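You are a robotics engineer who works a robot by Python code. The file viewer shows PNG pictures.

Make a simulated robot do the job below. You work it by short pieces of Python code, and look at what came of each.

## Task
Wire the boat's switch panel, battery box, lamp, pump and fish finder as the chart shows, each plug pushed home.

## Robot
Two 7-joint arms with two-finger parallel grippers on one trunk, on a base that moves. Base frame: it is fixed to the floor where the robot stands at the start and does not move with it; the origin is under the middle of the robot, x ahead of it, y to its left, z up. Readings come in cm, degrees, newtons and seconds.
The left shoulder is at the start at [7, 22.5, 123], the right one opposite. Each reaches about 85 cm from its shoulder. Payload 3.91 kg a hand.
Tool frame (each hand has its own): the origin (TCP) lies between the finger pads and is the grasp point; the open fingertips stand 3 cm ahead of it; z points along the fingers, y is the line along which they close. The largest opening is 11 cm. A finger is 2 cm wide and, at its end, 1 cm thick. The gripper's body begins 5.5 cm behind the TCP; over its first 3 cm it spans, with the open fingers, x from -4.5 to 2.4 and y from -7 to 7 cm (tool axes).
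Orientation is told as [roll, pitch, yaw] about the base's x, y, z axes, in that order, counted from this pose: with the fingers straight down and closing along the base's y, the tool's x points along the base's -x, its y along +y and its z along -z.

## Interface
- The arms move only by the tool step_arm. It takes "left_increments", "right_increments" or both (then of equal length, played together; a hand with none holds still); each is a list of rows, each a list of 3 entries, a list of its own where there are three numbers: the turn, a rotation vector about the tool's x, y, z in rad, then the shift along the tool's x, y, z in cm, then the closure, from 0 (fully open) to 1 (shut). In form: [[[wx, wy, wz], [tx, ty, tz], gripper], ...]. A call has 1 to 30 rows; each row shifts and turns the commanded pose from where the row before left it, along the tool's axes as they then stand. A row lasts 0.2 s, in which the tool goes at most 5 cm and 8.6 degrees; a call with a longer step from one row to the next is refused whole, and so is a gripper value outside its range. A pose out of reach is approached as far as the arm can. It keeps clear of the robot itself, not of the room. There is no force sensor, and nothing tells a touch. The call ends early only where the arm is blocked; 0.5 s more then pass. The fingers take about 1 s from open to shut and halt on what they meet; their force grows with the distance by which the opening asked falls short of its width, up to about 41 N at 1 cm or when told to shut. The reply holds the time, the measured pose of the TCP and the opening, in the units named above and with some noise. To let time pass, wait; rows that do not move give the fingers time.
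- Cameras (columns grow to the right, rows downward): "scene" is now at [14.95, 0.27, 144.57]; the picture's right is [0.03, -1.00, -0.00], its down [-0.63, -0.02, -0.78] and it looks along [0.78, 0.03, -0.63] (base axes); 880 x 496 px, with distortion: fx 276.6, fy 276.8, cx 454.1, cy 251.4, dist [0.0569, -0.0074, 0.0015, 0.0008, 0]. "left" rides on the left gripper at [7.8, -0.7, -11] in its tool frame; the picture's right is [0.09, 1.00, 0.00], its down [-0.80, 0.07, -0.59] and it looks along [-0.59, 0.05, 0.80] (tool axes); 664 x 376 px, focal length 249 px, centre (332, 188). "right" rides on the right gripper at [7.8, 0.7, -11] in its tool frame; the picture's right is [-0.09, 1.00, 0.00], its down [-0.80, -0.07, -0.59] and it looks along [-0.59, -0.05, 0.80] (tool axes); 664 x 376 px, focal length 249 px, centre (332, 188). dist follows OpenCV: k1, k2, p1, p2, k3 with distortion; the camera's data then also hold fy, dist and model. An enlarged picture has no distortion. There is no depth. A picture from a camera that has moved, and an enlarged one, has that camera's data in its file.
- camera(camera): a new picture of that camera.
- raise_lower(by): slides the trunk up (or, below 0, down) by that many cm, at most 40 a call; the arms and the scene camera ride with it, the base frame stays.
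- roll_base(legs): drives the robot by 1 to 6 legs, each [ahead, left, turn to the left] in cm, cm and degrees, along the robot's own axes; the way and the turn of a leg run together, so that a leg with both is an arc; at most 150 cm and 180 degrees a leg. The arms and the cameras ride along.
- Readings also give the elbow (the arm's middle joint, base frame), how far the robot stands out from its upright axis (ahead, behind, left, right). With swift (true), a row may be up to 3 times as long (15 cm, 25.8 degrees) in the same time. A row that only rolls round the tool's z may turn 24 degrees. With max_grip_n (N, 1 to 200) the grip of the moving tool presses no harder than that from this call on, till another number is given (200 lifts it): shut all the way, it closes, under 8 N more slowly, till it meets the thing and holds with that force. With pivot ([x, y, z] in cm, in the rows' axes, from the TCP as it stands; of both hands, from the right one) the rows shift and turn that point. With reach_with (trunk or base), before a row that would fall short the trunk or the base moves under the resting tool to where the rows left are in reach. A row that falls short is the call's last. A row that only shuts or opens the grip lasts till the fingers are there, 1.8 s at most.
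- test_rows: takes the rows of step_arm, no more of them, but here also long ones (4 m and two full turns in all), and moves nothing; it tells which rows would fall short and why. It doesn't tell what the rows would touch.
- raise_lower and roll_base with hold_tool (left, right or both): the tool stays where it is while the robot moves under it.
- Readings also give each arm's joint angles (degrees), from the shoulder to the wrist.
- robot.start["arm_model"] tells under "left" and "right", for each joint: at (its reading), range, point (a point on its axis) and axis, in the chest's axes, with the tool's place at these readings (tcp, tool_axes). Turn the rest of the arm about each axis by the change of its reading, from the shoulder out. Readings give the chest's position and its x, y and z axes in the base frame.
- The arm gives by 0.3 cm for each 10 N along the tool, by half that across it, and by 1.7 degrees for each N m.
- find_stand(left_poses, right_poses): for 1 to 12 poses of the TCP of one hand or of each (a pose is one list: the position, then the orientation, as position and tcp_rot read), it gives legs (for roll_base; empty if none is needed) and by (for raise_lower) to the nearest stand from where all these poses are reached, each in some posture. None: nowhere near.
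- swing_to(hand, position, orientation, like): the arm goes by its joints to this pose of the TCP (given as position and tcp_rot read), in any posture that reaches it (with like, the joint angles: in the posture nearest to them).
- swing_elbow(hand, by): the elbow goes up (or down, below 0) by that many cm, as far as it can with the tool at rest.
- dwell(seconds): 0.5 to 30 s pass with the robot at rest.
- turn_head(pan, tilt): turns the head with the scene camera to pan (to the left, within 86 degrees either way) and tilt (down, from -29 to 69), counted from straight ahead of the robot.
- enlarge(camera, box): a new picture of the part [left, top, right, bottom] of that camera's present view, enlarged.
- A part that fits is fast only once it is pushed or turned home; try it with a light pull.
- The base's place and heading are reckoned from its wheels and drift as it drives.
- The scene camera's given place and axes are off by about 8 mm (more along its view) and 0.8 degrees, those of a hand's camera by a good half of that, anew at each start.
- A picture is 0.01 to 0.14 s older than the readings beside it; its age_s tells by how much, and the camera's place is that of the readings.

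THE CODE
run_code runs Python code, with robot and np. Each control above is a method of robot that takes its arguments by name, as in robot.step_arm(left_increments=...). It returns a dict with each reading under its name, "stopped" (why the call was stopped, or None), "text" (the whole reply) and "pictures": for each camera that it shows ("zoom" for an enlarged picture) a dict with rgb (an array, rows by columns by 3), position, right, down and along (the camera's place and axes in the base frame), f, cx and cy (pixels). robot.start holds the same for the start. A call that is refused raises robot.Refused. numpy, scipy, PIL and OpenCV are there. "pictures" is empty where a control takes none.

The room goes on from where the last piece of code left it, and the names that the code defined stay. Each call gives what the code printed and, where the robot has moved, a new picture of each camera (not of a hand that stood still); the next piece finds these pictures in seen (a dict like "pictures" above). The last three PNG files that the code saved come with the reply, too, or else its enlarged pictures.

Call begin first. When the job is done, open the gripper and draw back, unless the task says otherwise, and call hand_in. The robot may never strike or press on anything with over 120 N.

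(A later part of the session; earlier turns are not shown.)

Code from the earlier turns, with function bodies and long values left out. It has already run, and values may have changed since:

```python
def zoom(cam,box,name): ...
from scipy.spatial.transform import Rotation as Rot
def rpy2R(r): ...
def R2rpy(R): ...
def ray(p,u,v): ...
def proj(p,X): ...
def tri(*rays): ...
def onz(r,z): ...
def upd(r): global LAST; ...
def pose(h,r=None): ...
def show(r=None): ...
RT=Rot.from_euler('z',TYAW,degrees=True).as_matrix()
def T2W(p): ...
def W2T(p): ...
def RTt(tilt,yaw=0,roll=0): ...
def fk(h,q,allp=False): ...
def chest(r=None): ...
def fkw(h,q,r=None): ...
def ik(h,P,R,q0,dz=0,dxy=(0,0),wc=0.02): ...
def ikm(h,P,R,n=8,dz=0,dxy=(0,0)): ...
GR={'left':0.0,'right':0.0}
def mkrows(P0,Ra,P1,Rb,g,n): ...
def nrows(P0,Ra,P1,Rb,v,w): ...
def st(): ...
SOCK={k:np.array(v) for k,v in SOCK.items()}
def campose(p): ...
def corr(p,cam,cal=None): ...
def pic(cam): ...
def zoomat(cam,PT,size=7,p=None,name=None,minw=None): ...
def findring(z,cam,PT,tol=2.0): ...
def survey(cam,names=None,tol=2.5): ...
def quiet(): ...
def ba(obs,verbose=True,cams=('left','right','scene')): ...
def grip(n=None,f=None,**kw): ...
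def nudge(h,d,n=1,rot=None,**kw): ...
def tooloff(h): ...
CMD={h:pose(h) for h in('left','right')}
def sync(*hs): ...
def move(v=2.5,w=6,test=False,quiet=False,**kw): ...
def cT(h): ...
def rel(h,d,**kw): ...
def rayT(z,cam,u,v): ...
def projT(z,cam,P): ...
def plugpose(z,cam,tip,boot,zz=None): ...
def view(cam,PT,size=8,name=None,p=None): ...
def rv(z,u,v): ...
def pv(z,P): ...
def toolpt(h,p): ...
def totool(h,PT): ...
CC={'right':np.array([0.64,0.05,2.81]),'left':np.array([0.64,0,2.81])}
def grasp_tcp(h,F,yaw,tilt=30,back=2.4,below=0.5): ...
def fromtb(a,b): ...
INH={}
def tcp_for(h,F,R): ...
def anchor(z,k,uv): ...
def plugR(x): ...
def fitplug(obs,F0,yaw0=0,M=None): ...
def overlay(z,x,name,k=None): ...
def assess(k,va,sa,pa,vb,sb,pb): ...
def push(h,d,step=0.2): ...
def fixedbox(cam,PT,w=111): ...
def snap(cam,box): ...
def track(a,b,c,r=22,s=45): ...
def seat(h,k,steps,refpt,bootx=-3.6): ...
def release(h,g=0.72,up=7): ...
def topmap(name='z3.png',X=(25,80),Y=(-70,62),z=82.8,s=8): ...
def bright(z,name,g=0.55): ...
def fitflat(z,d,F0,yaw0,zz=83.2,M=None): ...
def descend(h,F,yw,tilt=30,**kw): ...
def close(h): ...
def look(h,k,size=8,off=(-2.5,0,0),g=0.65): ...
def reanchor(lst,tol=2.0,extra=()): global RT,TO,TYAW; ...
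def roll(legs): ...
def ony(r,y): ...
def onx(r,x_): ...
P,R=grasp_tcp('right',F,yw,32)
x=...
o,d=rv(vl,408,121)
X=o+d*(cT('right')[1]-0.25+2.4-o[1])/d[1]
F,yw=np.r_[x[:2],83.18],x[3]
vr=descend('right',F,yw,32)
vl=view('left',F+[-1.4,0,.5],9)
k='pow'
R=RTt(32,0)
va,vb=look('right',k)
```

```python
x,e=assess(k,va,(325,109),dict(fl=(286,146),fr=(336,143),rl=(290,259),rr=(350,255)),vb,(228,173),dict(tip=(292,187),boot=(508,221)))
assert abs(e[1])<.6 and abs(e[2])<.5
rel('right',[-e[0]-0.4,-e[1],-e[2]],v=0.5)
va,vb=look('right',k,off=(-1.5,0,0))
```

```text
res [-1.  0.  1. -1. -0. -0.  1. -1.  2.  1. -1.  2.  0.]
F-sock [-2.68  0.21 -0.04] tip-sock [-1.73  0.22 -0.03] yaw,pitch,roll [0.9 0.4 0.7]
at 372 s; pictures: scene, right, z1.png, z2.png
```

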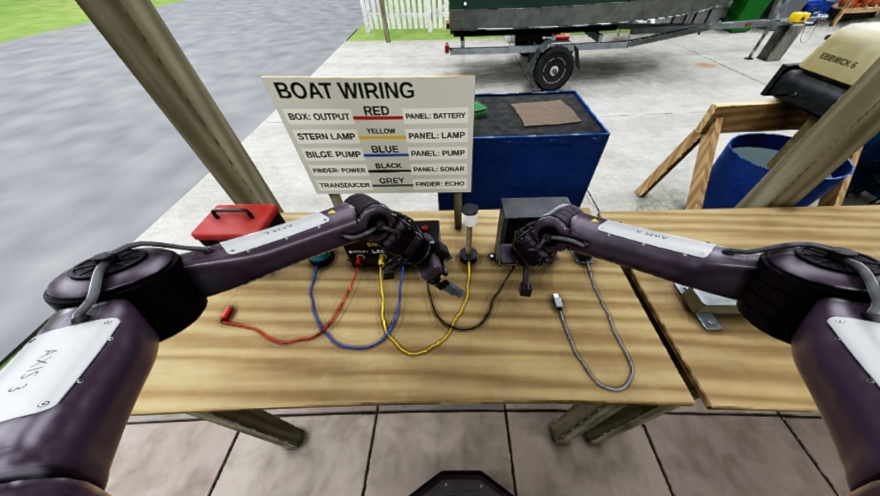

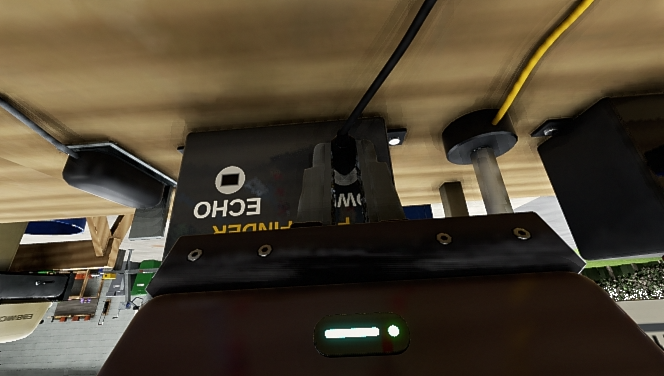

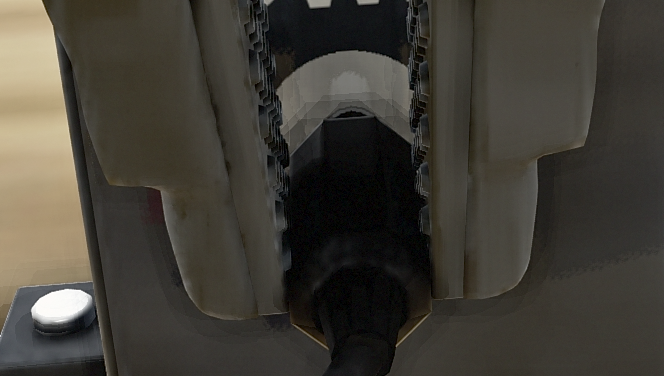

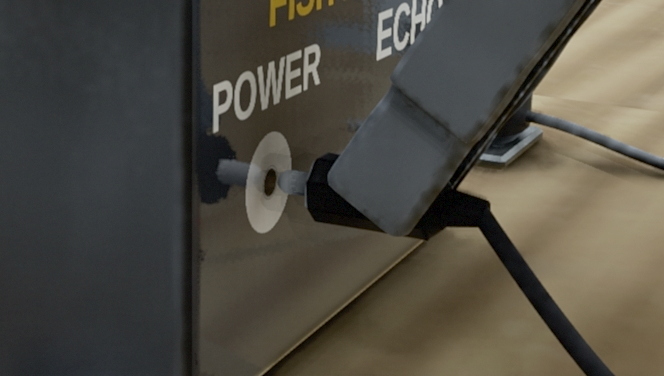

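```python
x,e=assess(k,va,(351,134),dict(fl=(324,120),fr=(374,117),rl=(328,235),rr=(388,231)),vb,(269,182),dict(tip=(279,180),boot=(489,213)))
assert abs(e[1])<.2 and abs(e[2])<.25
rel('right',[0.15,-e[1]*0.8,-e[2]*0.8],v=0.3)
push('right',-e[0]+0.2)
seat('right',k,[0.3,0.3,0.3],SOCK[k]+[0,1.0,2.2],bootx=-4.4)
```

```text
res [-1.  0.  0. -0.  0. -1.  1. -1.  3.  1. -1.  4.  0.]
F-sock [-1.28  0.01  0.06] tip-sock [-0.33  0.03  0.08] yaw,pitch,roll [1.  1.  0.7]
lag [0.09 0.15 0.08] rot [-0.3 -0.   0.2] gap 1.35
lag [-0.21  0.1   0.01] rot [-0.3  0.2  0.2] gap 1.35
  step 0.3 plug moved in by mm 1.35
lag [-0.29  0.03  0.02] rot [-0.3  0.4  0.3] gap 1.35
  step 0.3 plug moved in by mm 2.07
lag [-0.22  0.23 -0.  ] rot [-0.5  0.4  0.2] gap 1.35
  step 0.3 plug moved in by mm 6.74
at 375 s; pictures: scene, right, z2.png, z1.png
```

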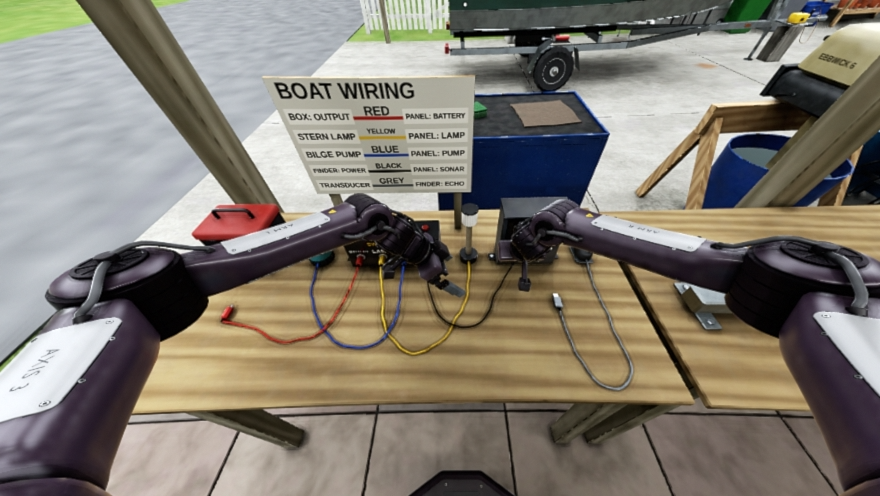

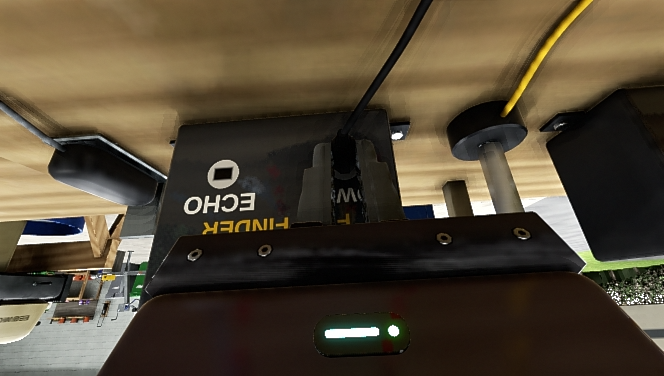

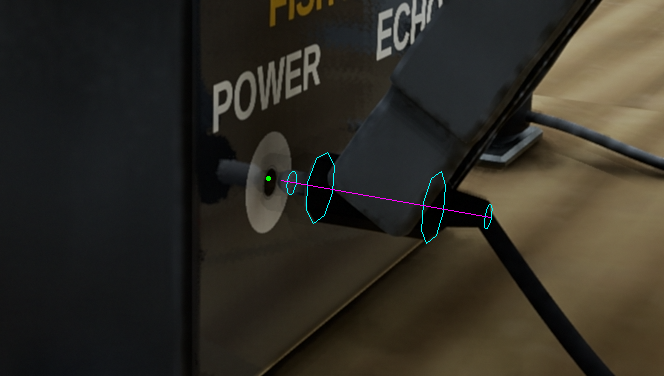

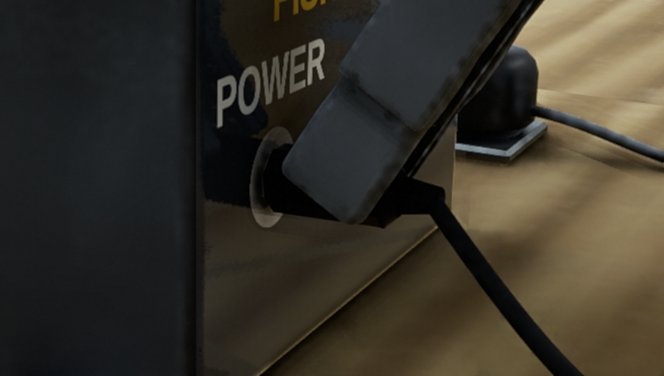

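```python
seat('right',k,[0.2,0.15,-0.5,-0.25,0.55,-0.45],SOCK[k]+[0,1.0,2.2],bootx=-3.9)
```

```text
lag [-0.42  0.22 -0.  ] rot [-0.3  0.4  0.4] gap 1.35
  step 0.2 plug moved in by mm 0.3
lag [-0.56  0.21 -0.  ] rot [-0.3  0.6  0.3] gap 1.35
  step 0.15 plug moved in by mm 0.35
lag [-0.07  0.21 -0.01] rot [-0.4  0.3  0.2] gap 1.35
  step -0.5 plug moved in by mm 0.23
lag [ 0.16  0.21 -0.03] rot [-0.3 -0.   0.3] gap 1.35
  step -0.25 plug moved in by mm 0.34
lag [-0.37  0.21 -0.  ] rot [-0.2  0.5  0.4] gap 1.35
  step 0.55 plug moved in by mm 0.24
lag [ 0.07  0.21 -0.02] rot [-0.3  0.2  0.4] gap 1.35
  step -0.45 plug moved in by mm 0.16
at 379 s; pictures: scene, z1.png
```

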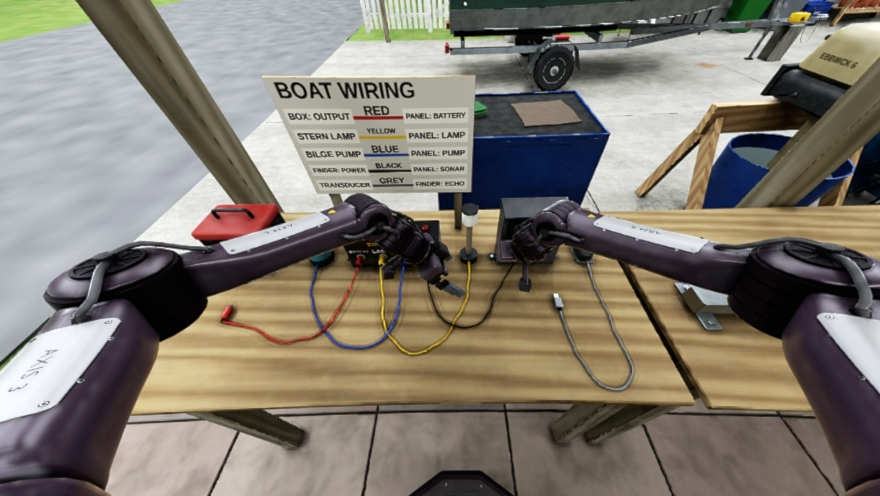

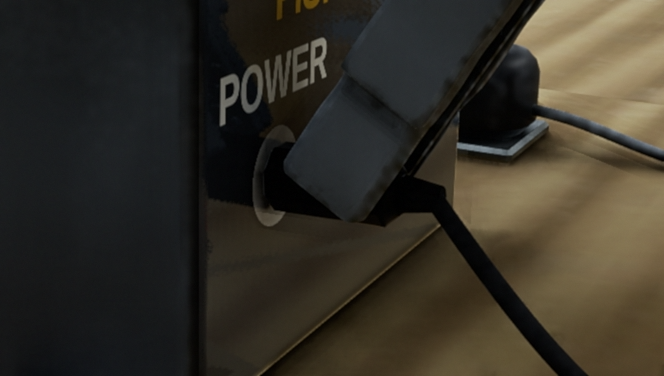

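```python
release('right')
v=view('left',SOCK['pow']-[1.5,0,0],8); bright(v,'z3.png')
GR['right']=0.5
move(right=([61,-42.6,89.5],RTt(36,0)),v=2)
ve=view('right',SOCK['echo'],5); bright(ve,'z1.png',0.55)
vg=view('left',[56.5,-45,83.2],8); bright(vg,'z2.png',0.8); st()
```

```text
gap 10.96 3.07
left T [ 58.16 -16.07  93.14] rpy [  0.  -35.  -75.1] gap 10.96 q [ 75.  31. -91.  78. -48.   7.  60.] elb [ 33.  18. 121.]
right T [ 61.25 -42.56  89.69] rpy [ -0.3 -35.7   0.4] gap 5.44 q [ 74.  50. -98.  91. -38. -31. 117.] elb [ 26. -63. 122.]
chest [15.64, -27.38, 127.59] base [15.15, -27.56, 8.8] t 384.4
at 384 s; pictures: scene, right, z3.png, z1.png, z2.png
```

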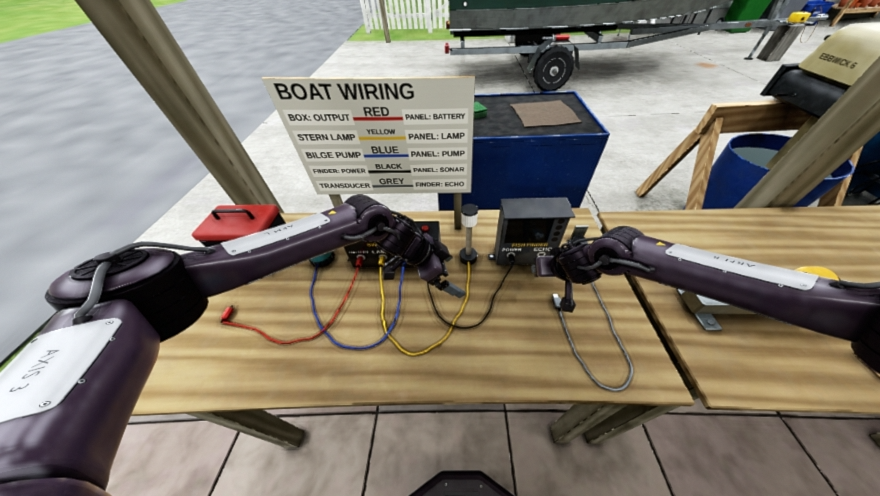

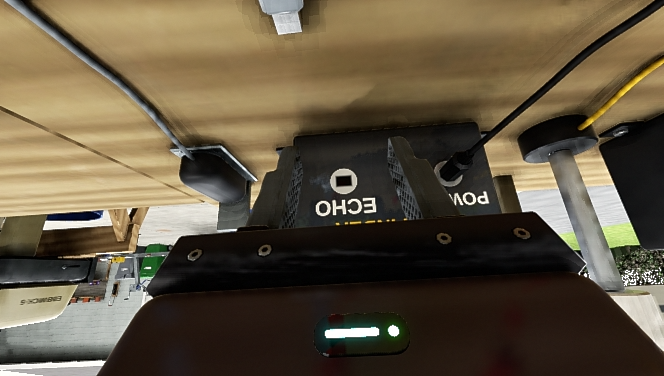

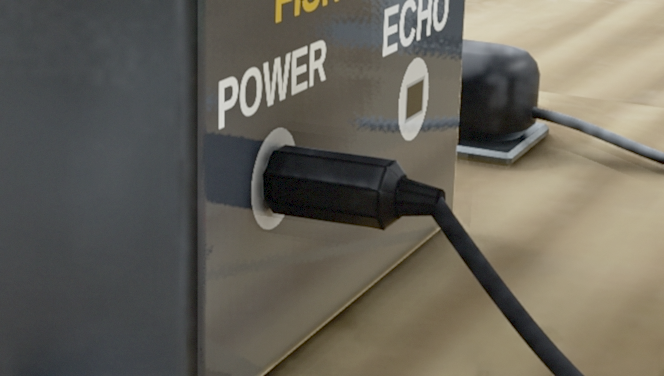

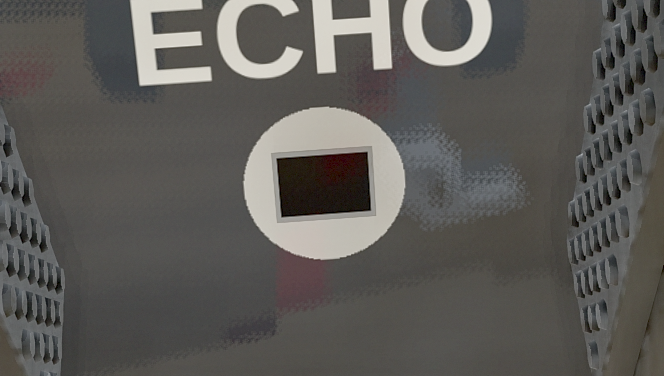

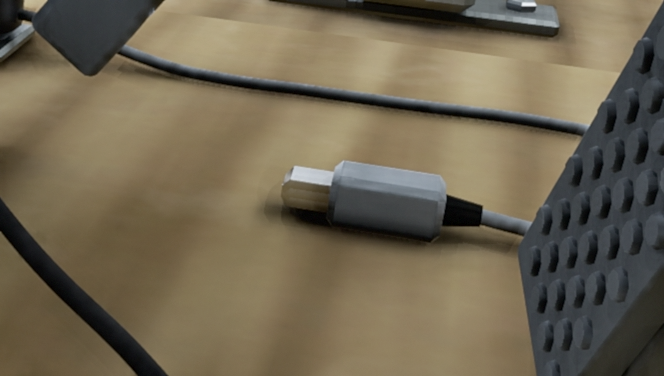

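```python
vt=view('right',[57,-44.8,83.2],5)
if vt: bright(vt,'z3.png',0.9)
F,yw=np.array([57.0,-44.9,83.15]),0
P,R=grasp_tcp('right',F,yw,30); GR['right']=0.64
move(right=(P+[0,0,4.5],R),v=2); move(left=([55,-24,93],RTt(33,-82))); st(); print(W2T(pose('right')[0])-cT('right'))
vr=view('right',F+[-1.2,0,0],9); bright(vr,'z1.png',0.9); vl=view('left',F+[-1.4,0,1.5],11); bright(vl,'z2.png',0.9)
```

```text
left T [ 55.05 -24.25  93.01] rpy [  0.1 -33.  -82.1] gap 10.96 q [ 77.  20. -93.  76. -50.   5.  62.] elb [ 36.  12. 121.]
right T [ 53.71 -44.95  90.06] rpy [  0.  -29.8   0.2] gap 3.97 q [ 74.  61. -98. 104. -44. -31. 121.] elb [ 22. -66. 123.]
chest [15.55, -27.67, 127.78] base [15.15, -27.56, 8.8] t 387.0
[-0.04  0.    0.16]
at 387 s; pictures: scene, right, left, z3.png, z1.png, z2.png
```

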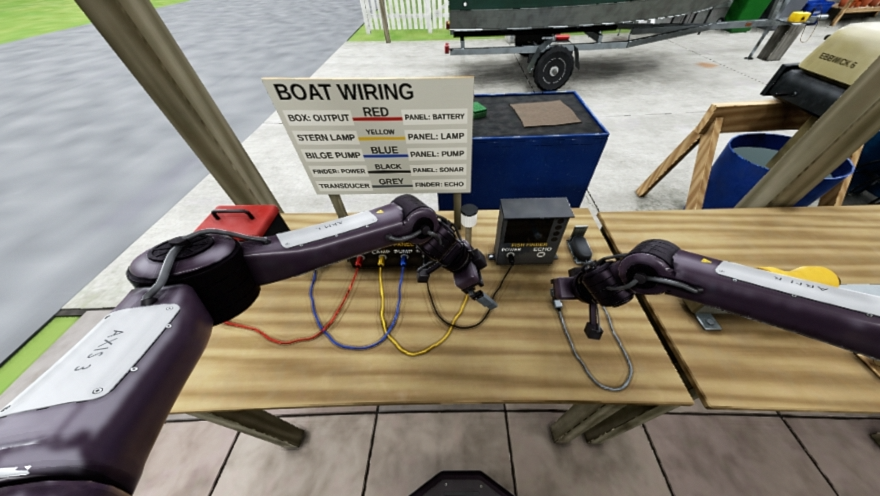

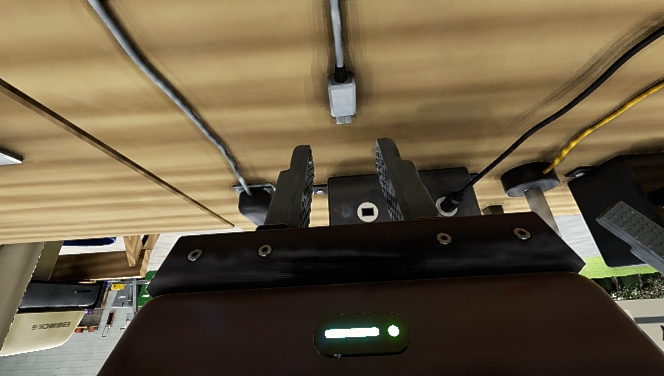

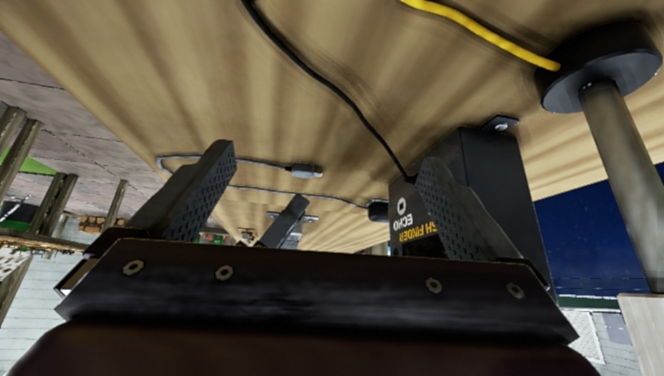

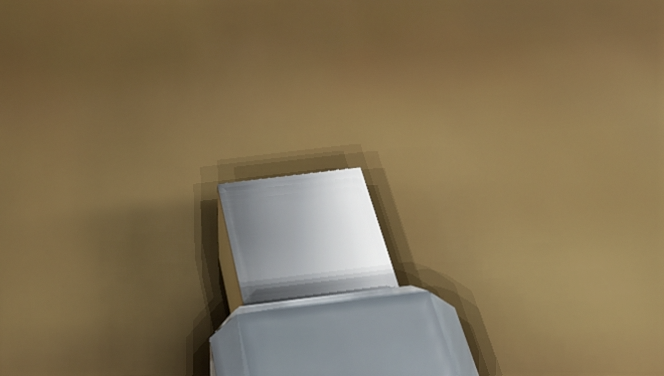

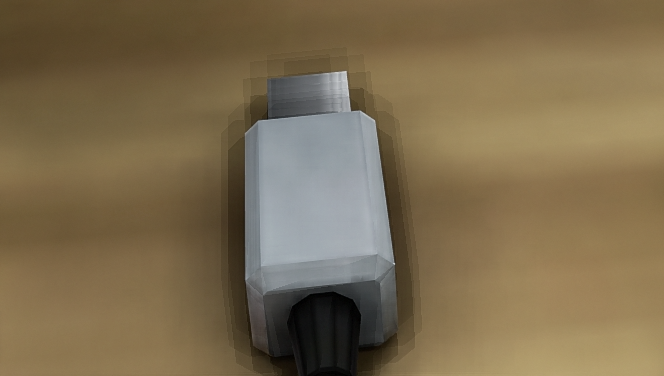

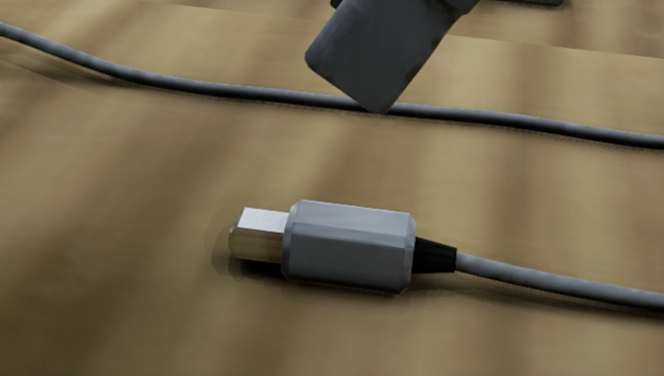

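```python
pts={}
for n,ua,ub in (('sl',(268,79),(237,228)),('sr',(347,71),(245,207)),('fl',(258,121),(294,222)),('fr',(359,111),(301,200)),('rl',(260,268),(408,235)),('rr',(378,255),(409,212))):
    X,e=tri(rv(vr,*ua),rv(vl,*ub)); pts[n]=X; print(n,X,e)
print('shell bottom',ony(rv(vl,237,258),pts['sl'][1]),'tip',ony(rv(vl,230,238),pts['sl'][1]-0.15),'body bottom',ony(rv(vl,289,278),pts['fl'][1]),'boot',ony(rv(vl,457,260),(pts['fl'][1]+pts['fr'][1])/2),'F',ony(rv(vl,283,245),pts['sl'][1]))
print('width',onz(rv(vr,245,280),83.6),onz(rv(vr,395,264),83.6))
o,d=rv(vl,381,114); X=o+d*(cT('right')[1]+2.65-o[1])/d[1]; print('finger',X,'expected',toolpt('right',CC['right']))
```

```text
sl [ 57.61 -44.11  83.57] [0. 0.]
sr [ 57.61 -45.27  83.61] [0.01 0.01]
fl [ 56.27 -44.    83.95] [0.02 0.02]
fr [ 56.3  -45.39  83.94] [0.01 0.01]
rl [ 53.64 -44.05  83.98] [0.03 0.03]
rr [ 53.71 -45.46  83.95] [0.04 0.04]
shell bottom [ 57.55 -44.11  82.8 ] tip [ 57.78 -44.26  83.22] body bottom [ 56.28 -44.    82.53] boot [ 52.49 -44.7   83.26] F [ 56.5  -44.11  83.3 ]
width [ 53.8  -43.83  83.6 ] [ 53.84 -45.65  83.6 ]
finger [ 54.49 -42.3   87.42] expected [ 54.6  -44.9   87.15]
at 387 s; pictures: none, as the robot has not moved
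```

```python
MG=dict(sl=[1.11,.58,.38],sr=[1.11,-.58,.38],sbl=[1.11,.58,-.40],fl=[-.21,.7,.73],fr=[-.21,-.7,.73],rl=[-2.83,.7,.73],rr=[-2.83,-.7,.73],boot=[-4.0,0,0])
F,yw=np.array([56.5,-44.69,83.22]),1.0
CMD['right']=(CMD['right'][0]+RT@np.array([0,0,.15]),CMD['right'][1])
vr=descend('right',F,yw,30,back=2.45); vl=view('left',F+[-1.4,0,.5],9); bright(vl,'z2.png',0.9)
```

```text
lag [-0.04  0.    0.01]
lag [-0.05  0.06 -0.07]
at 389 s; pictures: scene, right, z1.png, z2.png
```

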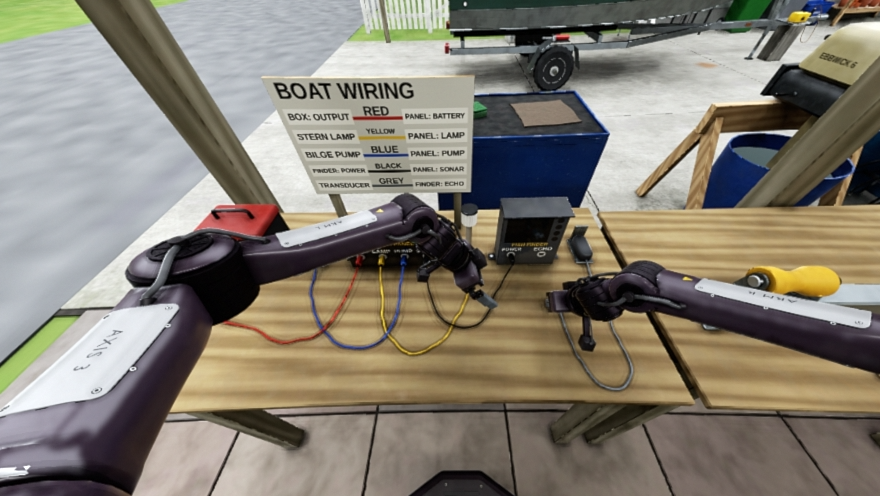

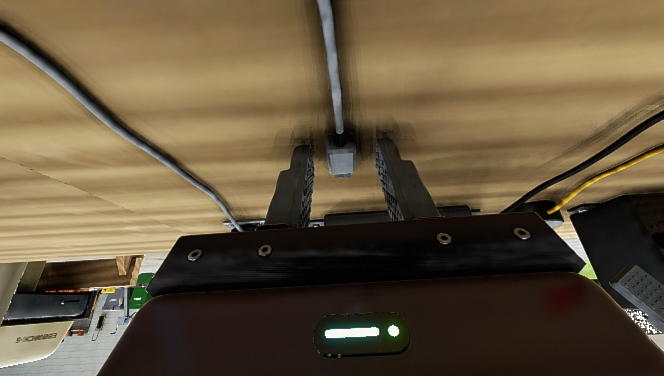

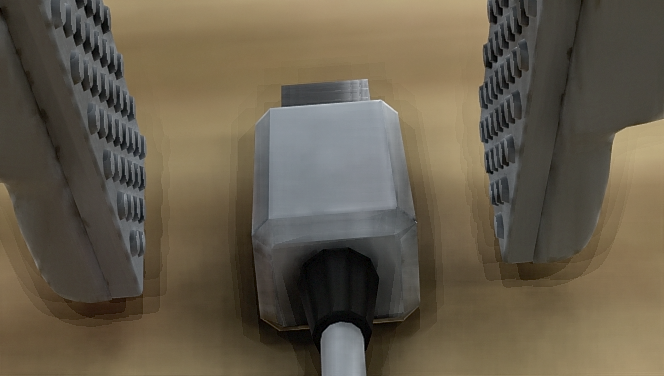

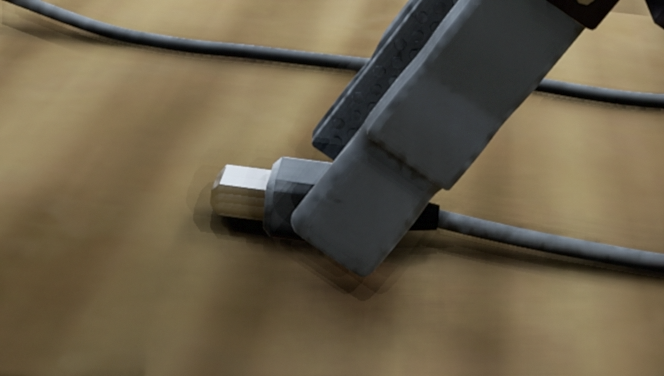

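```python
rel('right',[0,0,-0.05])
grip(right=0.79); grip(right=1.0)
INH['right']=CC['right']+(RT.T@RTt(30,0)).T@np.array([2.5,0,0.45])
rel('right',[0,0,1],v=0.6); rel('right',[2,1,3.3],v=1.5)
k='echo'; R=RTt(30,0)
move(left=([57.5,-25,93],RTt(35,-73)),test=True); move(left=([57.5,-25,93],RTt(35,-73)))
move(right=(tcp_for('right',SOCK[k]-[3.2,0,0],R),R),v=1); st()
va,vb=look('right',k,g=0.75); print(pv(va,SOCK[k]),pv(vb,SOCK[k]))
```

```text
gap 10.96 2.35
gap 10.96 1.7
every row is in reach
left T [ 57.54 -24.99  93.15] rpy [  0.  -34.8 -72.9] gap 10.96 q [ 75.  19. -90.  74. -48.   0.  68.] elb [ 35.  12. 120.]
right T [ 62.41 -42.57  89.51] rpy [  0.1 -29.9   0.2] gap 1.7 q [ 76.  46. -97.  84. -46. -24. 119.] elb [ 28. -61. 122.]
chest [15.66, -27.33, 127.4] base [15.15, -27.56, 8.8] t 396.3
[324.63 103.42] [230.16 167.16]
at 396 s; pictures: scene, right, left, z1.png, z2.png
```

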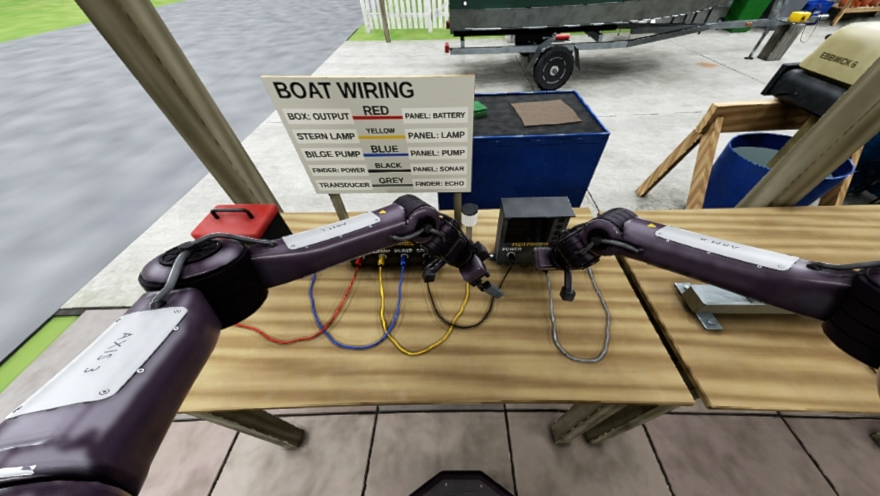

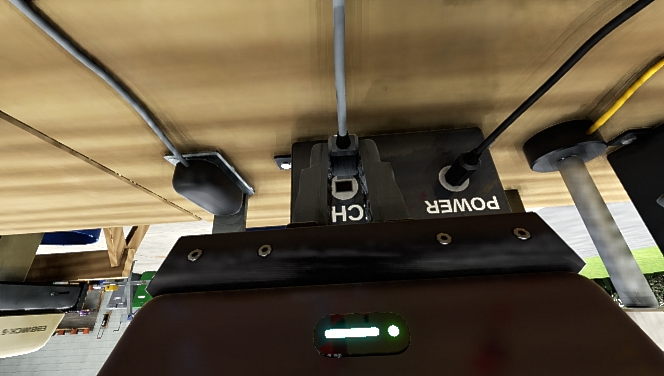

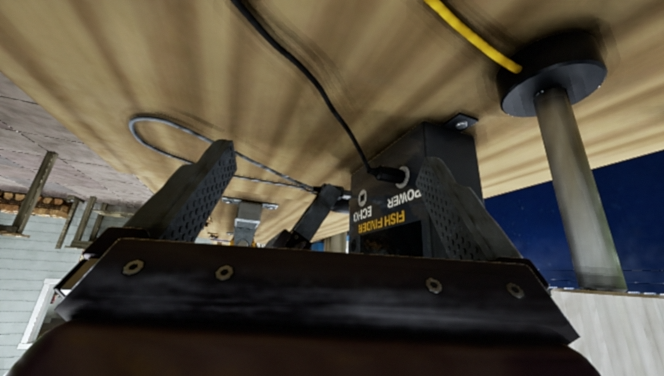

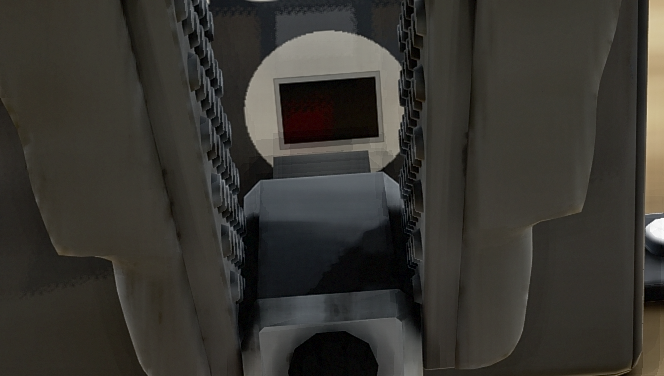

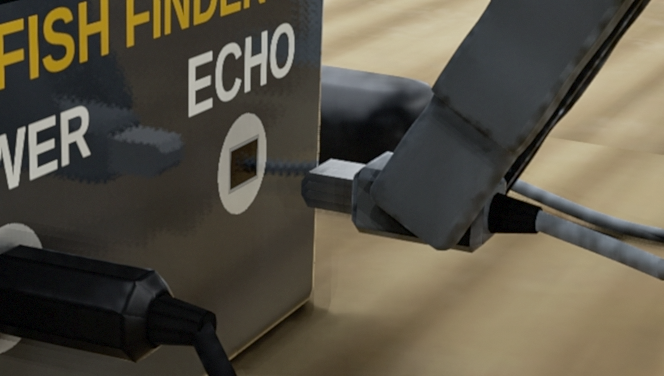

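```python
def assessG(va,sa,pa,vb,sb,pb):
    A=anchor(va,'echo',sa); B=anchor(vb,'echo',sb)
    x=fitplug([(A,pa),(B,pb)],SOCK['echo']-[2,0,0],M=MG); tip=x[:3]+plugR(x)[:,0]*1.3
    print('F-sock',x[:3]-SOCK['echo'],'tip-sock',tip-SOCK['echo'],'yaw,pitch,roll',x[3:].round(1)); return x,tip-SOCK['echo'],A
x,e,A=assessG(va,(329,110),dict(sl=(273,157),sr=(369,151),fl=(261,180),fr=(383,172),rl=(259,300),rr=(401,290)),vb,(241.5,163.5),dict(sl=(309,173),sr=(330,159),sbl=(309,205),boot=(540,220)))
print([onx(rv(A,*uv),SOCK['echo'][0])-SOCK['echo'] for uv in((273,78),(380,71),(385,143),(278,149))])
assert abs(e[1])<.6 and abs(e[2])<.5
rel('right',[-e[0]-0.45,-e[1],-e[2]],v=0.5)
va,vb=look('right',k,off=(-1.5,0,0),g=0.75)
```

```text
res [ 1.  0. -1. -0.  0.  1.  0.  0. -0.  0.  0. -0.  0. -2.  1.  0. -1.  0. -1. -1.  0.]
F-sock [-3.14  0.12 -0.06] tip-sock [-1.84  0.13 -0.06] yaw,pitch,roll [ 0.5 -0.1  0.7]
[array([0.  , 0.72, 0.53]), array([ 0.  , -0.73,  0.52]), array([ 0.  , -0.74, -0.56]), array([ 0.  ,  0.74, -0.53])]
at 397 s; pictures: scene, right, z1.png, z2.png
```

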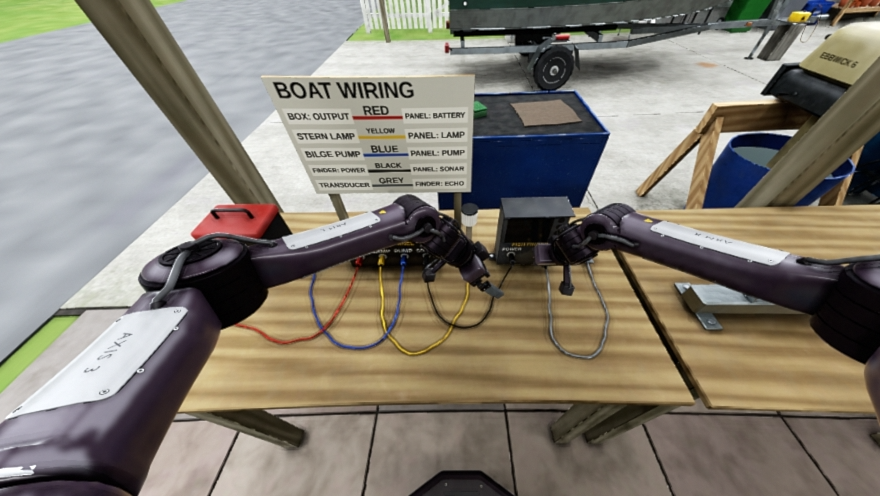

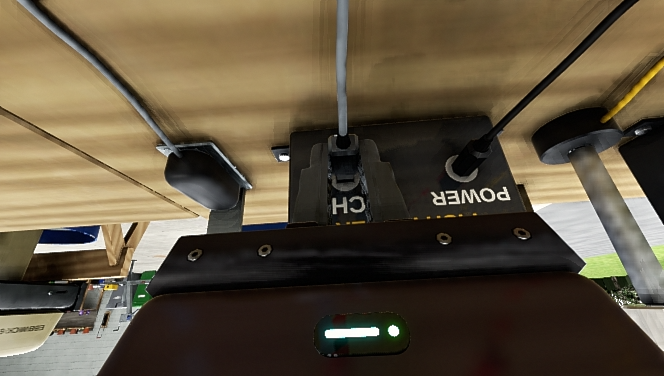

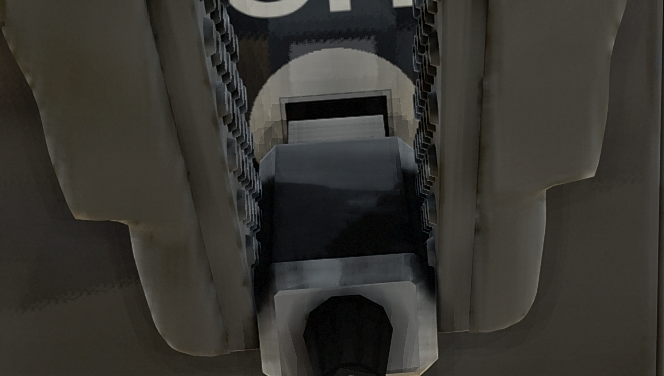

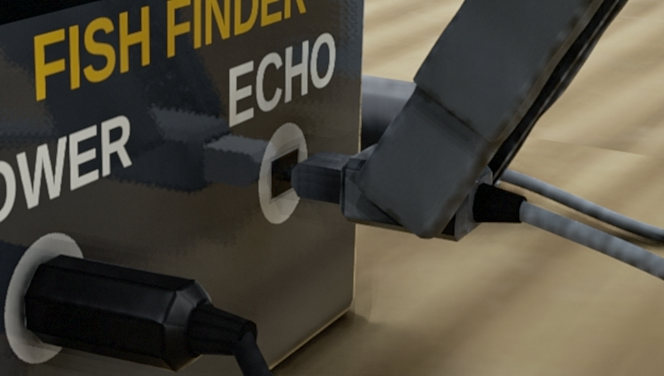

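```python
x,e,A=assessG(va,(338,131),dict(sl=(288,121),sr=(383,115),fl=(276,144),fr=(397,137),rl=(274,264),rr=(415,254)),vb,(282.5,173),dict(sl=(298,165),sr=(318,152),sbl=(298,197),boot=(524,209)))
assert abs(e[1])<.2 and abs(e[2])<.2
rel('right',[0.2,-e[1]*0.8,-e[2]*0.8],v=0.3)
push('right',-e[0]+0.1)
seat('right',k,[0.25,0.25],SOCK[k]+[0,0.5,2.2],bootx=-4.9)
va=view('right',SOCK[k]-[1.5,0,0],8); bright(va,'z2.png',0.7)
```

```text
res [ 1.  1. -2.  1.  0.  1. -0. -0.  1. -0. -0. -1. -0. -2.  3. -1. -1. -1. -2.  1.  0.]
F-sock [-1.79  0.01  0.12] tip-sock [-0.49  0.02  0.12] yaw,pitch,roll [0.6 0.1 0.7]
lag [-0.08  0.05 -0.05] rot [-0.   0.3  0.1] gap 1.7
lag [-0.03  0.05 -0.12] rot [-0.   0.2  0.1] gap 1.7
  step 0.25 plug moved in by mm 0.57
lag [-0.2   0.12 -0.07] rot [0.1 0.5 0.3] gap 1.7
  step 0.25 plug moved in by mm 0.18
at 400 s; pictures: scene, right, z1.png, z2.png
```

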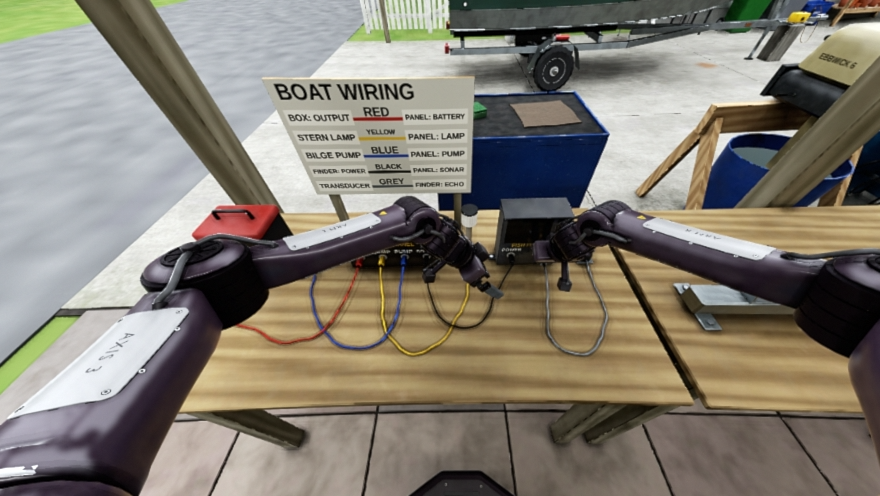

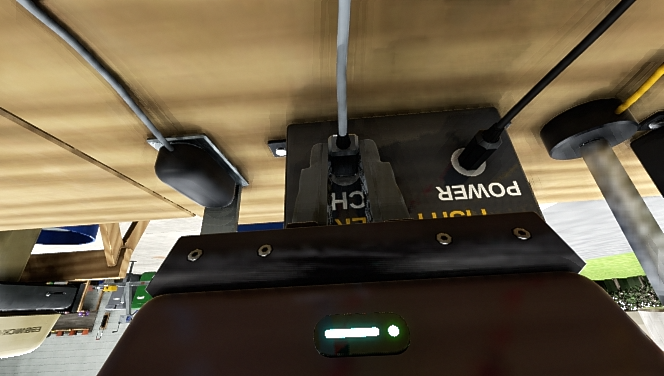

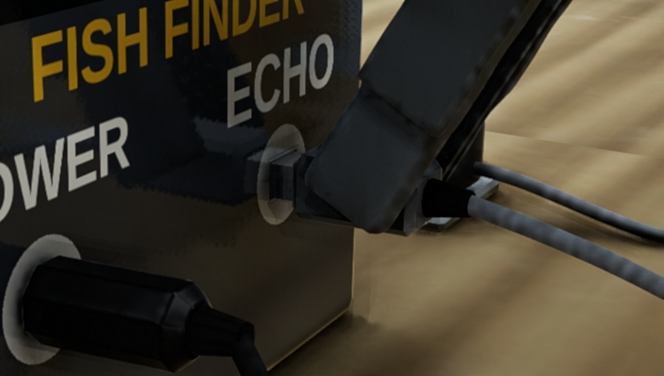

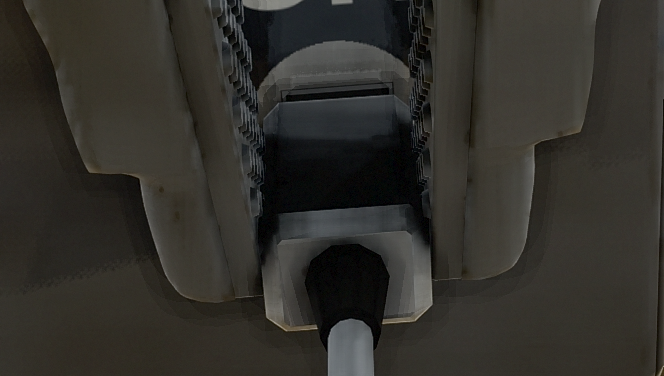

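```python
seat('right',k,[0.25,0.25,0.25],SOCK[k]+[0,0.5,2.2],bootx=-4.5)
```

```text
lag [-0.35  0.03  0.04] rot [-0.   0.6  0.3] gap 1.7
  step 0.25 plug moved in by mm 0.58
lag [-0.4   0.09 -0.03] rot [-0.1  0.9  0.2] gap 1.7
  step 0.25 plug moved in by mm 1.46
lag [-0.37  0.02 -0.05] rot [-0.2  0.8  0.1] gap 1.7
  step 0.25 plug moved in by mm 5.42
at 402 s; pictures: scene, right, z1.png
```

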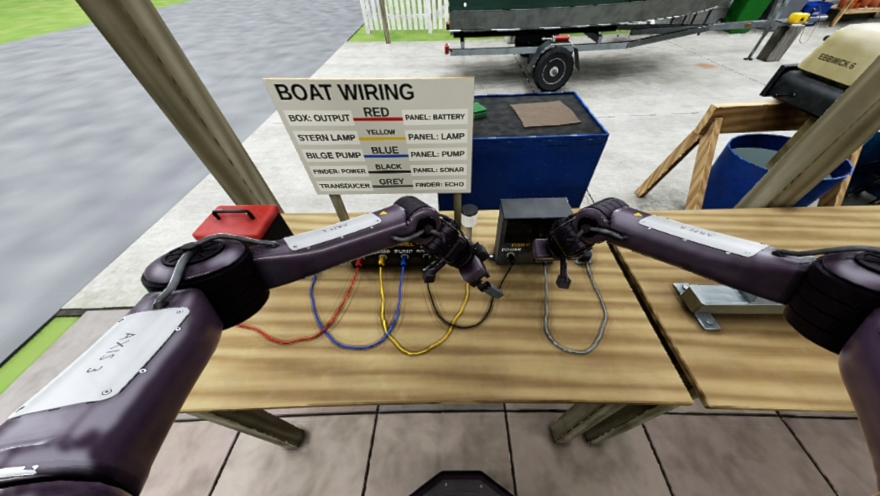

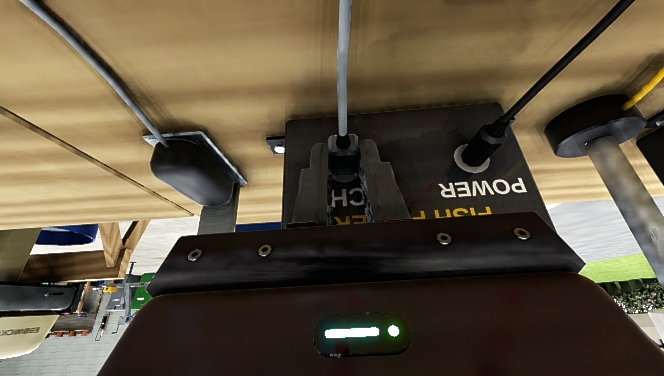

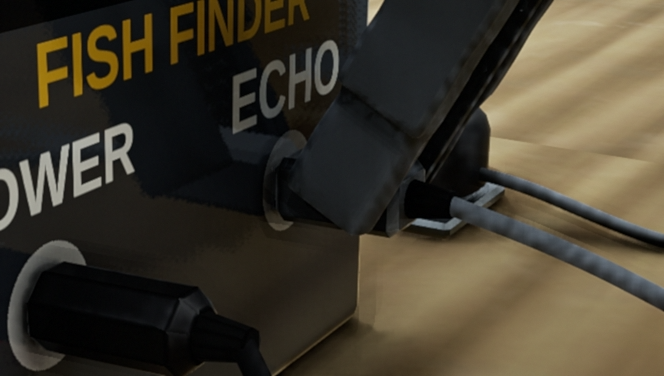

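```python
seat('right',k,[0.2,0.15,0.1,-0.5,-0.3,0.6,-0.5],SOCK[k]+[0,0.5,2.2],bootx=-3.9)
```

```text
lag [-0.52  0.13 -0.04] rot [-0.2  0.8  0.1] gap 1.7
  step 0.2 plug moved in by mm 1.08
lag [-0.66  0.13 -0.04] rot [-0.2  0.9  0.2] gap 1.7
  step 0.15 plug moved in by mm 0.98
lag [-0.77  0.12 -0.03] rot [-0.2  1.   0.4] gap 1.7
  step 0.1 plug moved in by mm 0.92
lag [-0.28  0.12 -0.04] rot [-0.2  0.8  0.3] gap 1.7
  step -0.5 plug moved in by mm 1.06
lag [ 0.    0.12 -0.07] rot [-0.   0.4  0.3] gap 1.7
  step -0.3 plug moved in by mm 0.92
lag [-0.58  0.12 -0.05] rot [-0.   0.8  0.3] gap 1.7
  step 0.6 plug moved in by mm 1.0
lag [-0.09  0.13 -0.08] rot [-0.1  0.3  0.1] gap 1.7
  step -0.5 plug moved in by mm 0.9
at 407 s; pictures: scene, z1.png
```

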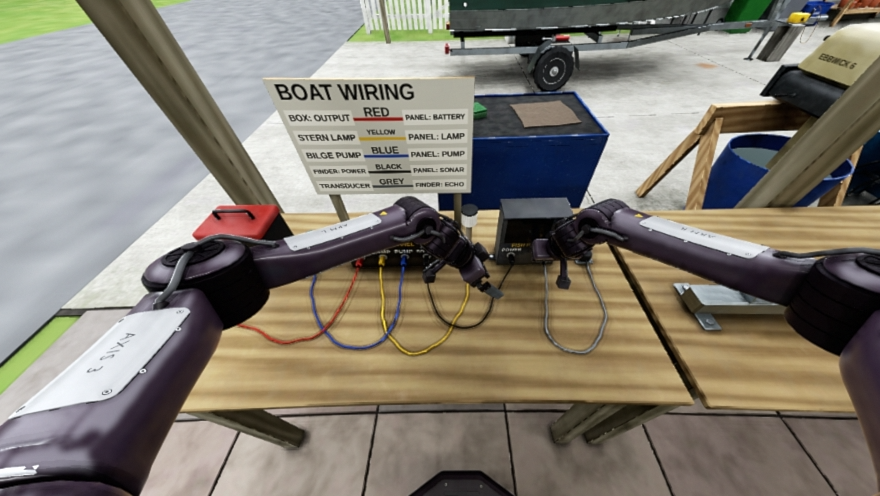

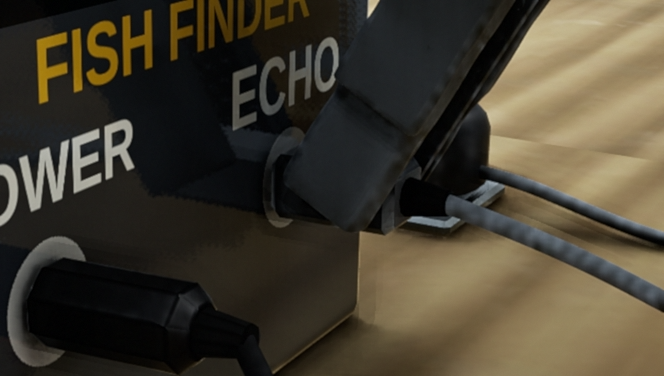

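```python
release('right',g=0.68)
v=view('left',SOCK['echo']-[1.5,0,0],8); bright(v,'z1.png')
v=view('right',SOCK['echo']+[-1.5,4,0],16); bright(v,'z2.png')
GR['right']=0
move(left=([48,6,100],RTt(28,-40)),right=([48,-42,100],RTt(30,40)),v=2.5)
roll([[0,38,0]])
reanchor([('scene','out'),('left','out')],tol=3)
st(); topmap()
```

```text
gap 10.96 3.44
left lag [ 0.5   0.49 -0.02]
right lag [ 0.52  0.64 -0.03]
base T [ 0.17 19.34  0.  ] -0.9246733008523922
miss left out
drift [ 0.14 -0.13 -0.11] res [-0.   0.   0.1 -0.1 -0.2]
left T [48.71 43.62 99.98] rpy [ -0.1 -28.2 -40.4] gap 10.96 q [ 74.  75. -81. 118. -58.  -7.  90.] elb [ 17.  71. 126.]
right T [48.24 -4.22 99.97] rpy [ -0.5 -29.8  39.9] gap 10.98 q [ 83.  75. -92. 118. -52.  -7.  89.] elb [ 16. -31. 127.]
chest [9.84, 10.29, 127.82] base [9.36, 9.47, 8.1] t 416.5
at 416 s; pictures: scene, right, left, z1.png, z2.png, z3.png
```

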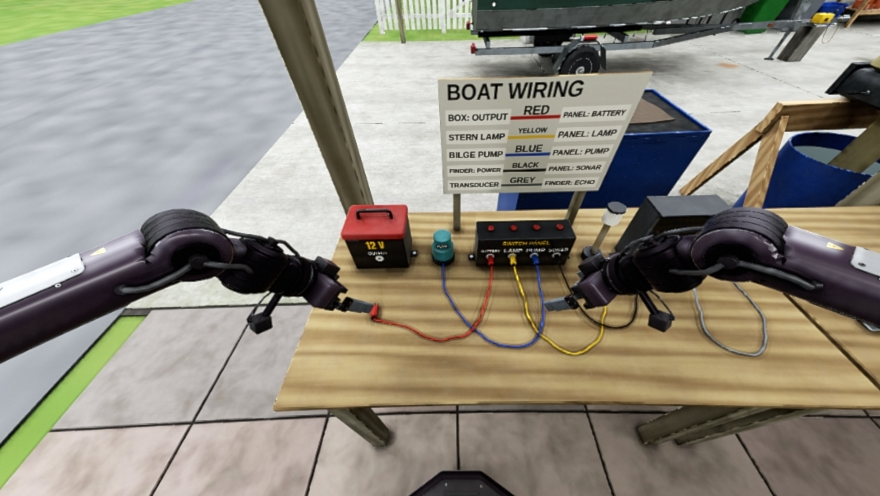

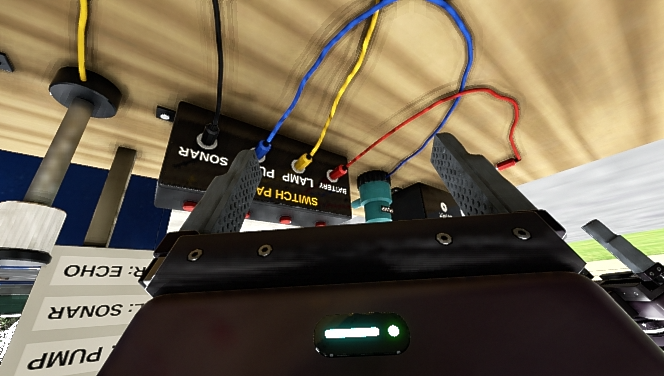

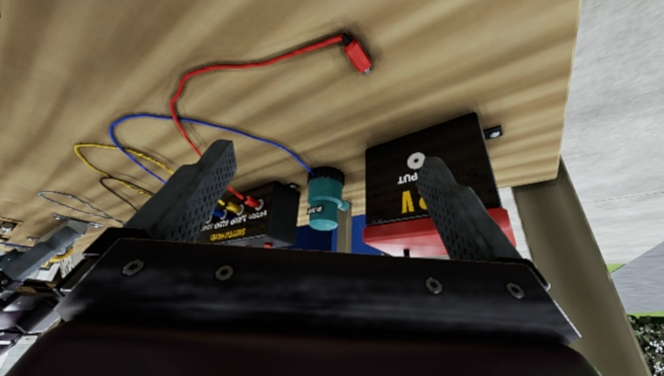

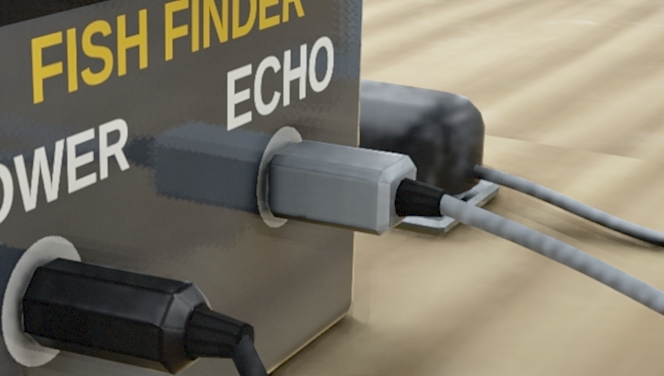

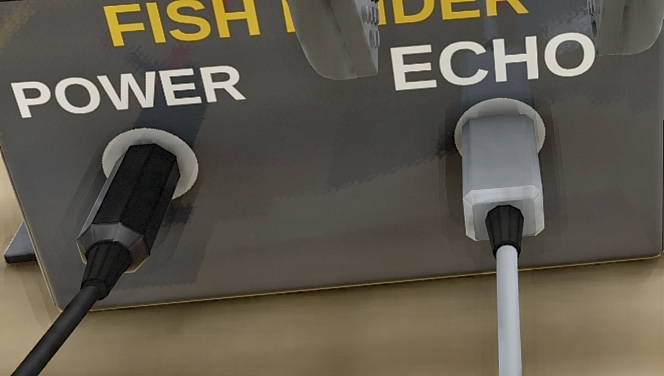

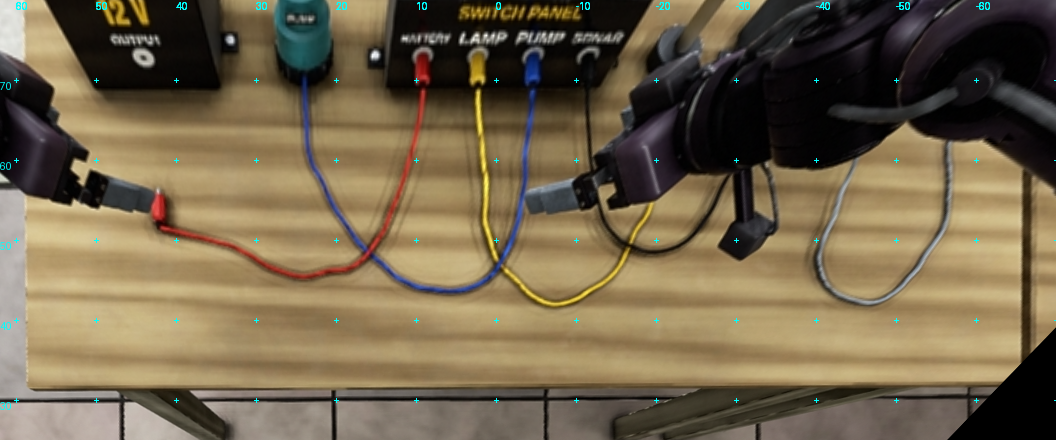

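```python
sync()
F,yw=np.array([55.3,42.3,83.2]),3
P,R=grasp_tcp('left',F,yw,32); GR['left']=0.68
move(left=(P+[0,0,4.5],R),right=([52,20,94],RTt(33,80)),test=True)
move(left=(P+[0,0,4.5],R),right=([52,20,94],RTt(33,80))); st()
for h in CMD: print(h,W2T(pose(h)[0])-cT(h))
reanchor([('left','out'),('right','out')],tol=2)
vl=view('left',F+[-1.4,0,0],9); bright(vl,'z1.png',0.8); vr=view('right',F+[-1.4,0,1.5],11); bright(vr,'z2.png',0.8)
vs=view('scene',[70,40,92],30); bright(vs,'z3.png',0.8)
```

```text
every row is in reach
left T [52.13 41.98 89.72] rpy [  0.2 -32.2   3. ] gap 3.54 q [ 62.  58. -87. 109. -48. -43. 127.] elb [ 23.  67. 120.]
right T [51.9  19.96 93.99] rpy [  0.2 -33.1  79.6] gap 10.98 q [ 79.  32. -96.  91. -47.   4.  66.] elb [ 33. -17. 123.]
chest [10.05, 10.08, 127.95] base [9.36, 9.46, 8.1] t 419.1
left [-0.19 -0.16 -0.06]
right [-0.1  -0.04 -0.01]
drift [-0.07 -0.15 -0.06] res [ 0.3  0.1 -0.2 -1.2 -0.1 -0.2 -0.1]
at 419 s; pictures: scene, right, left, z1.png, z2.png, z3.png
```

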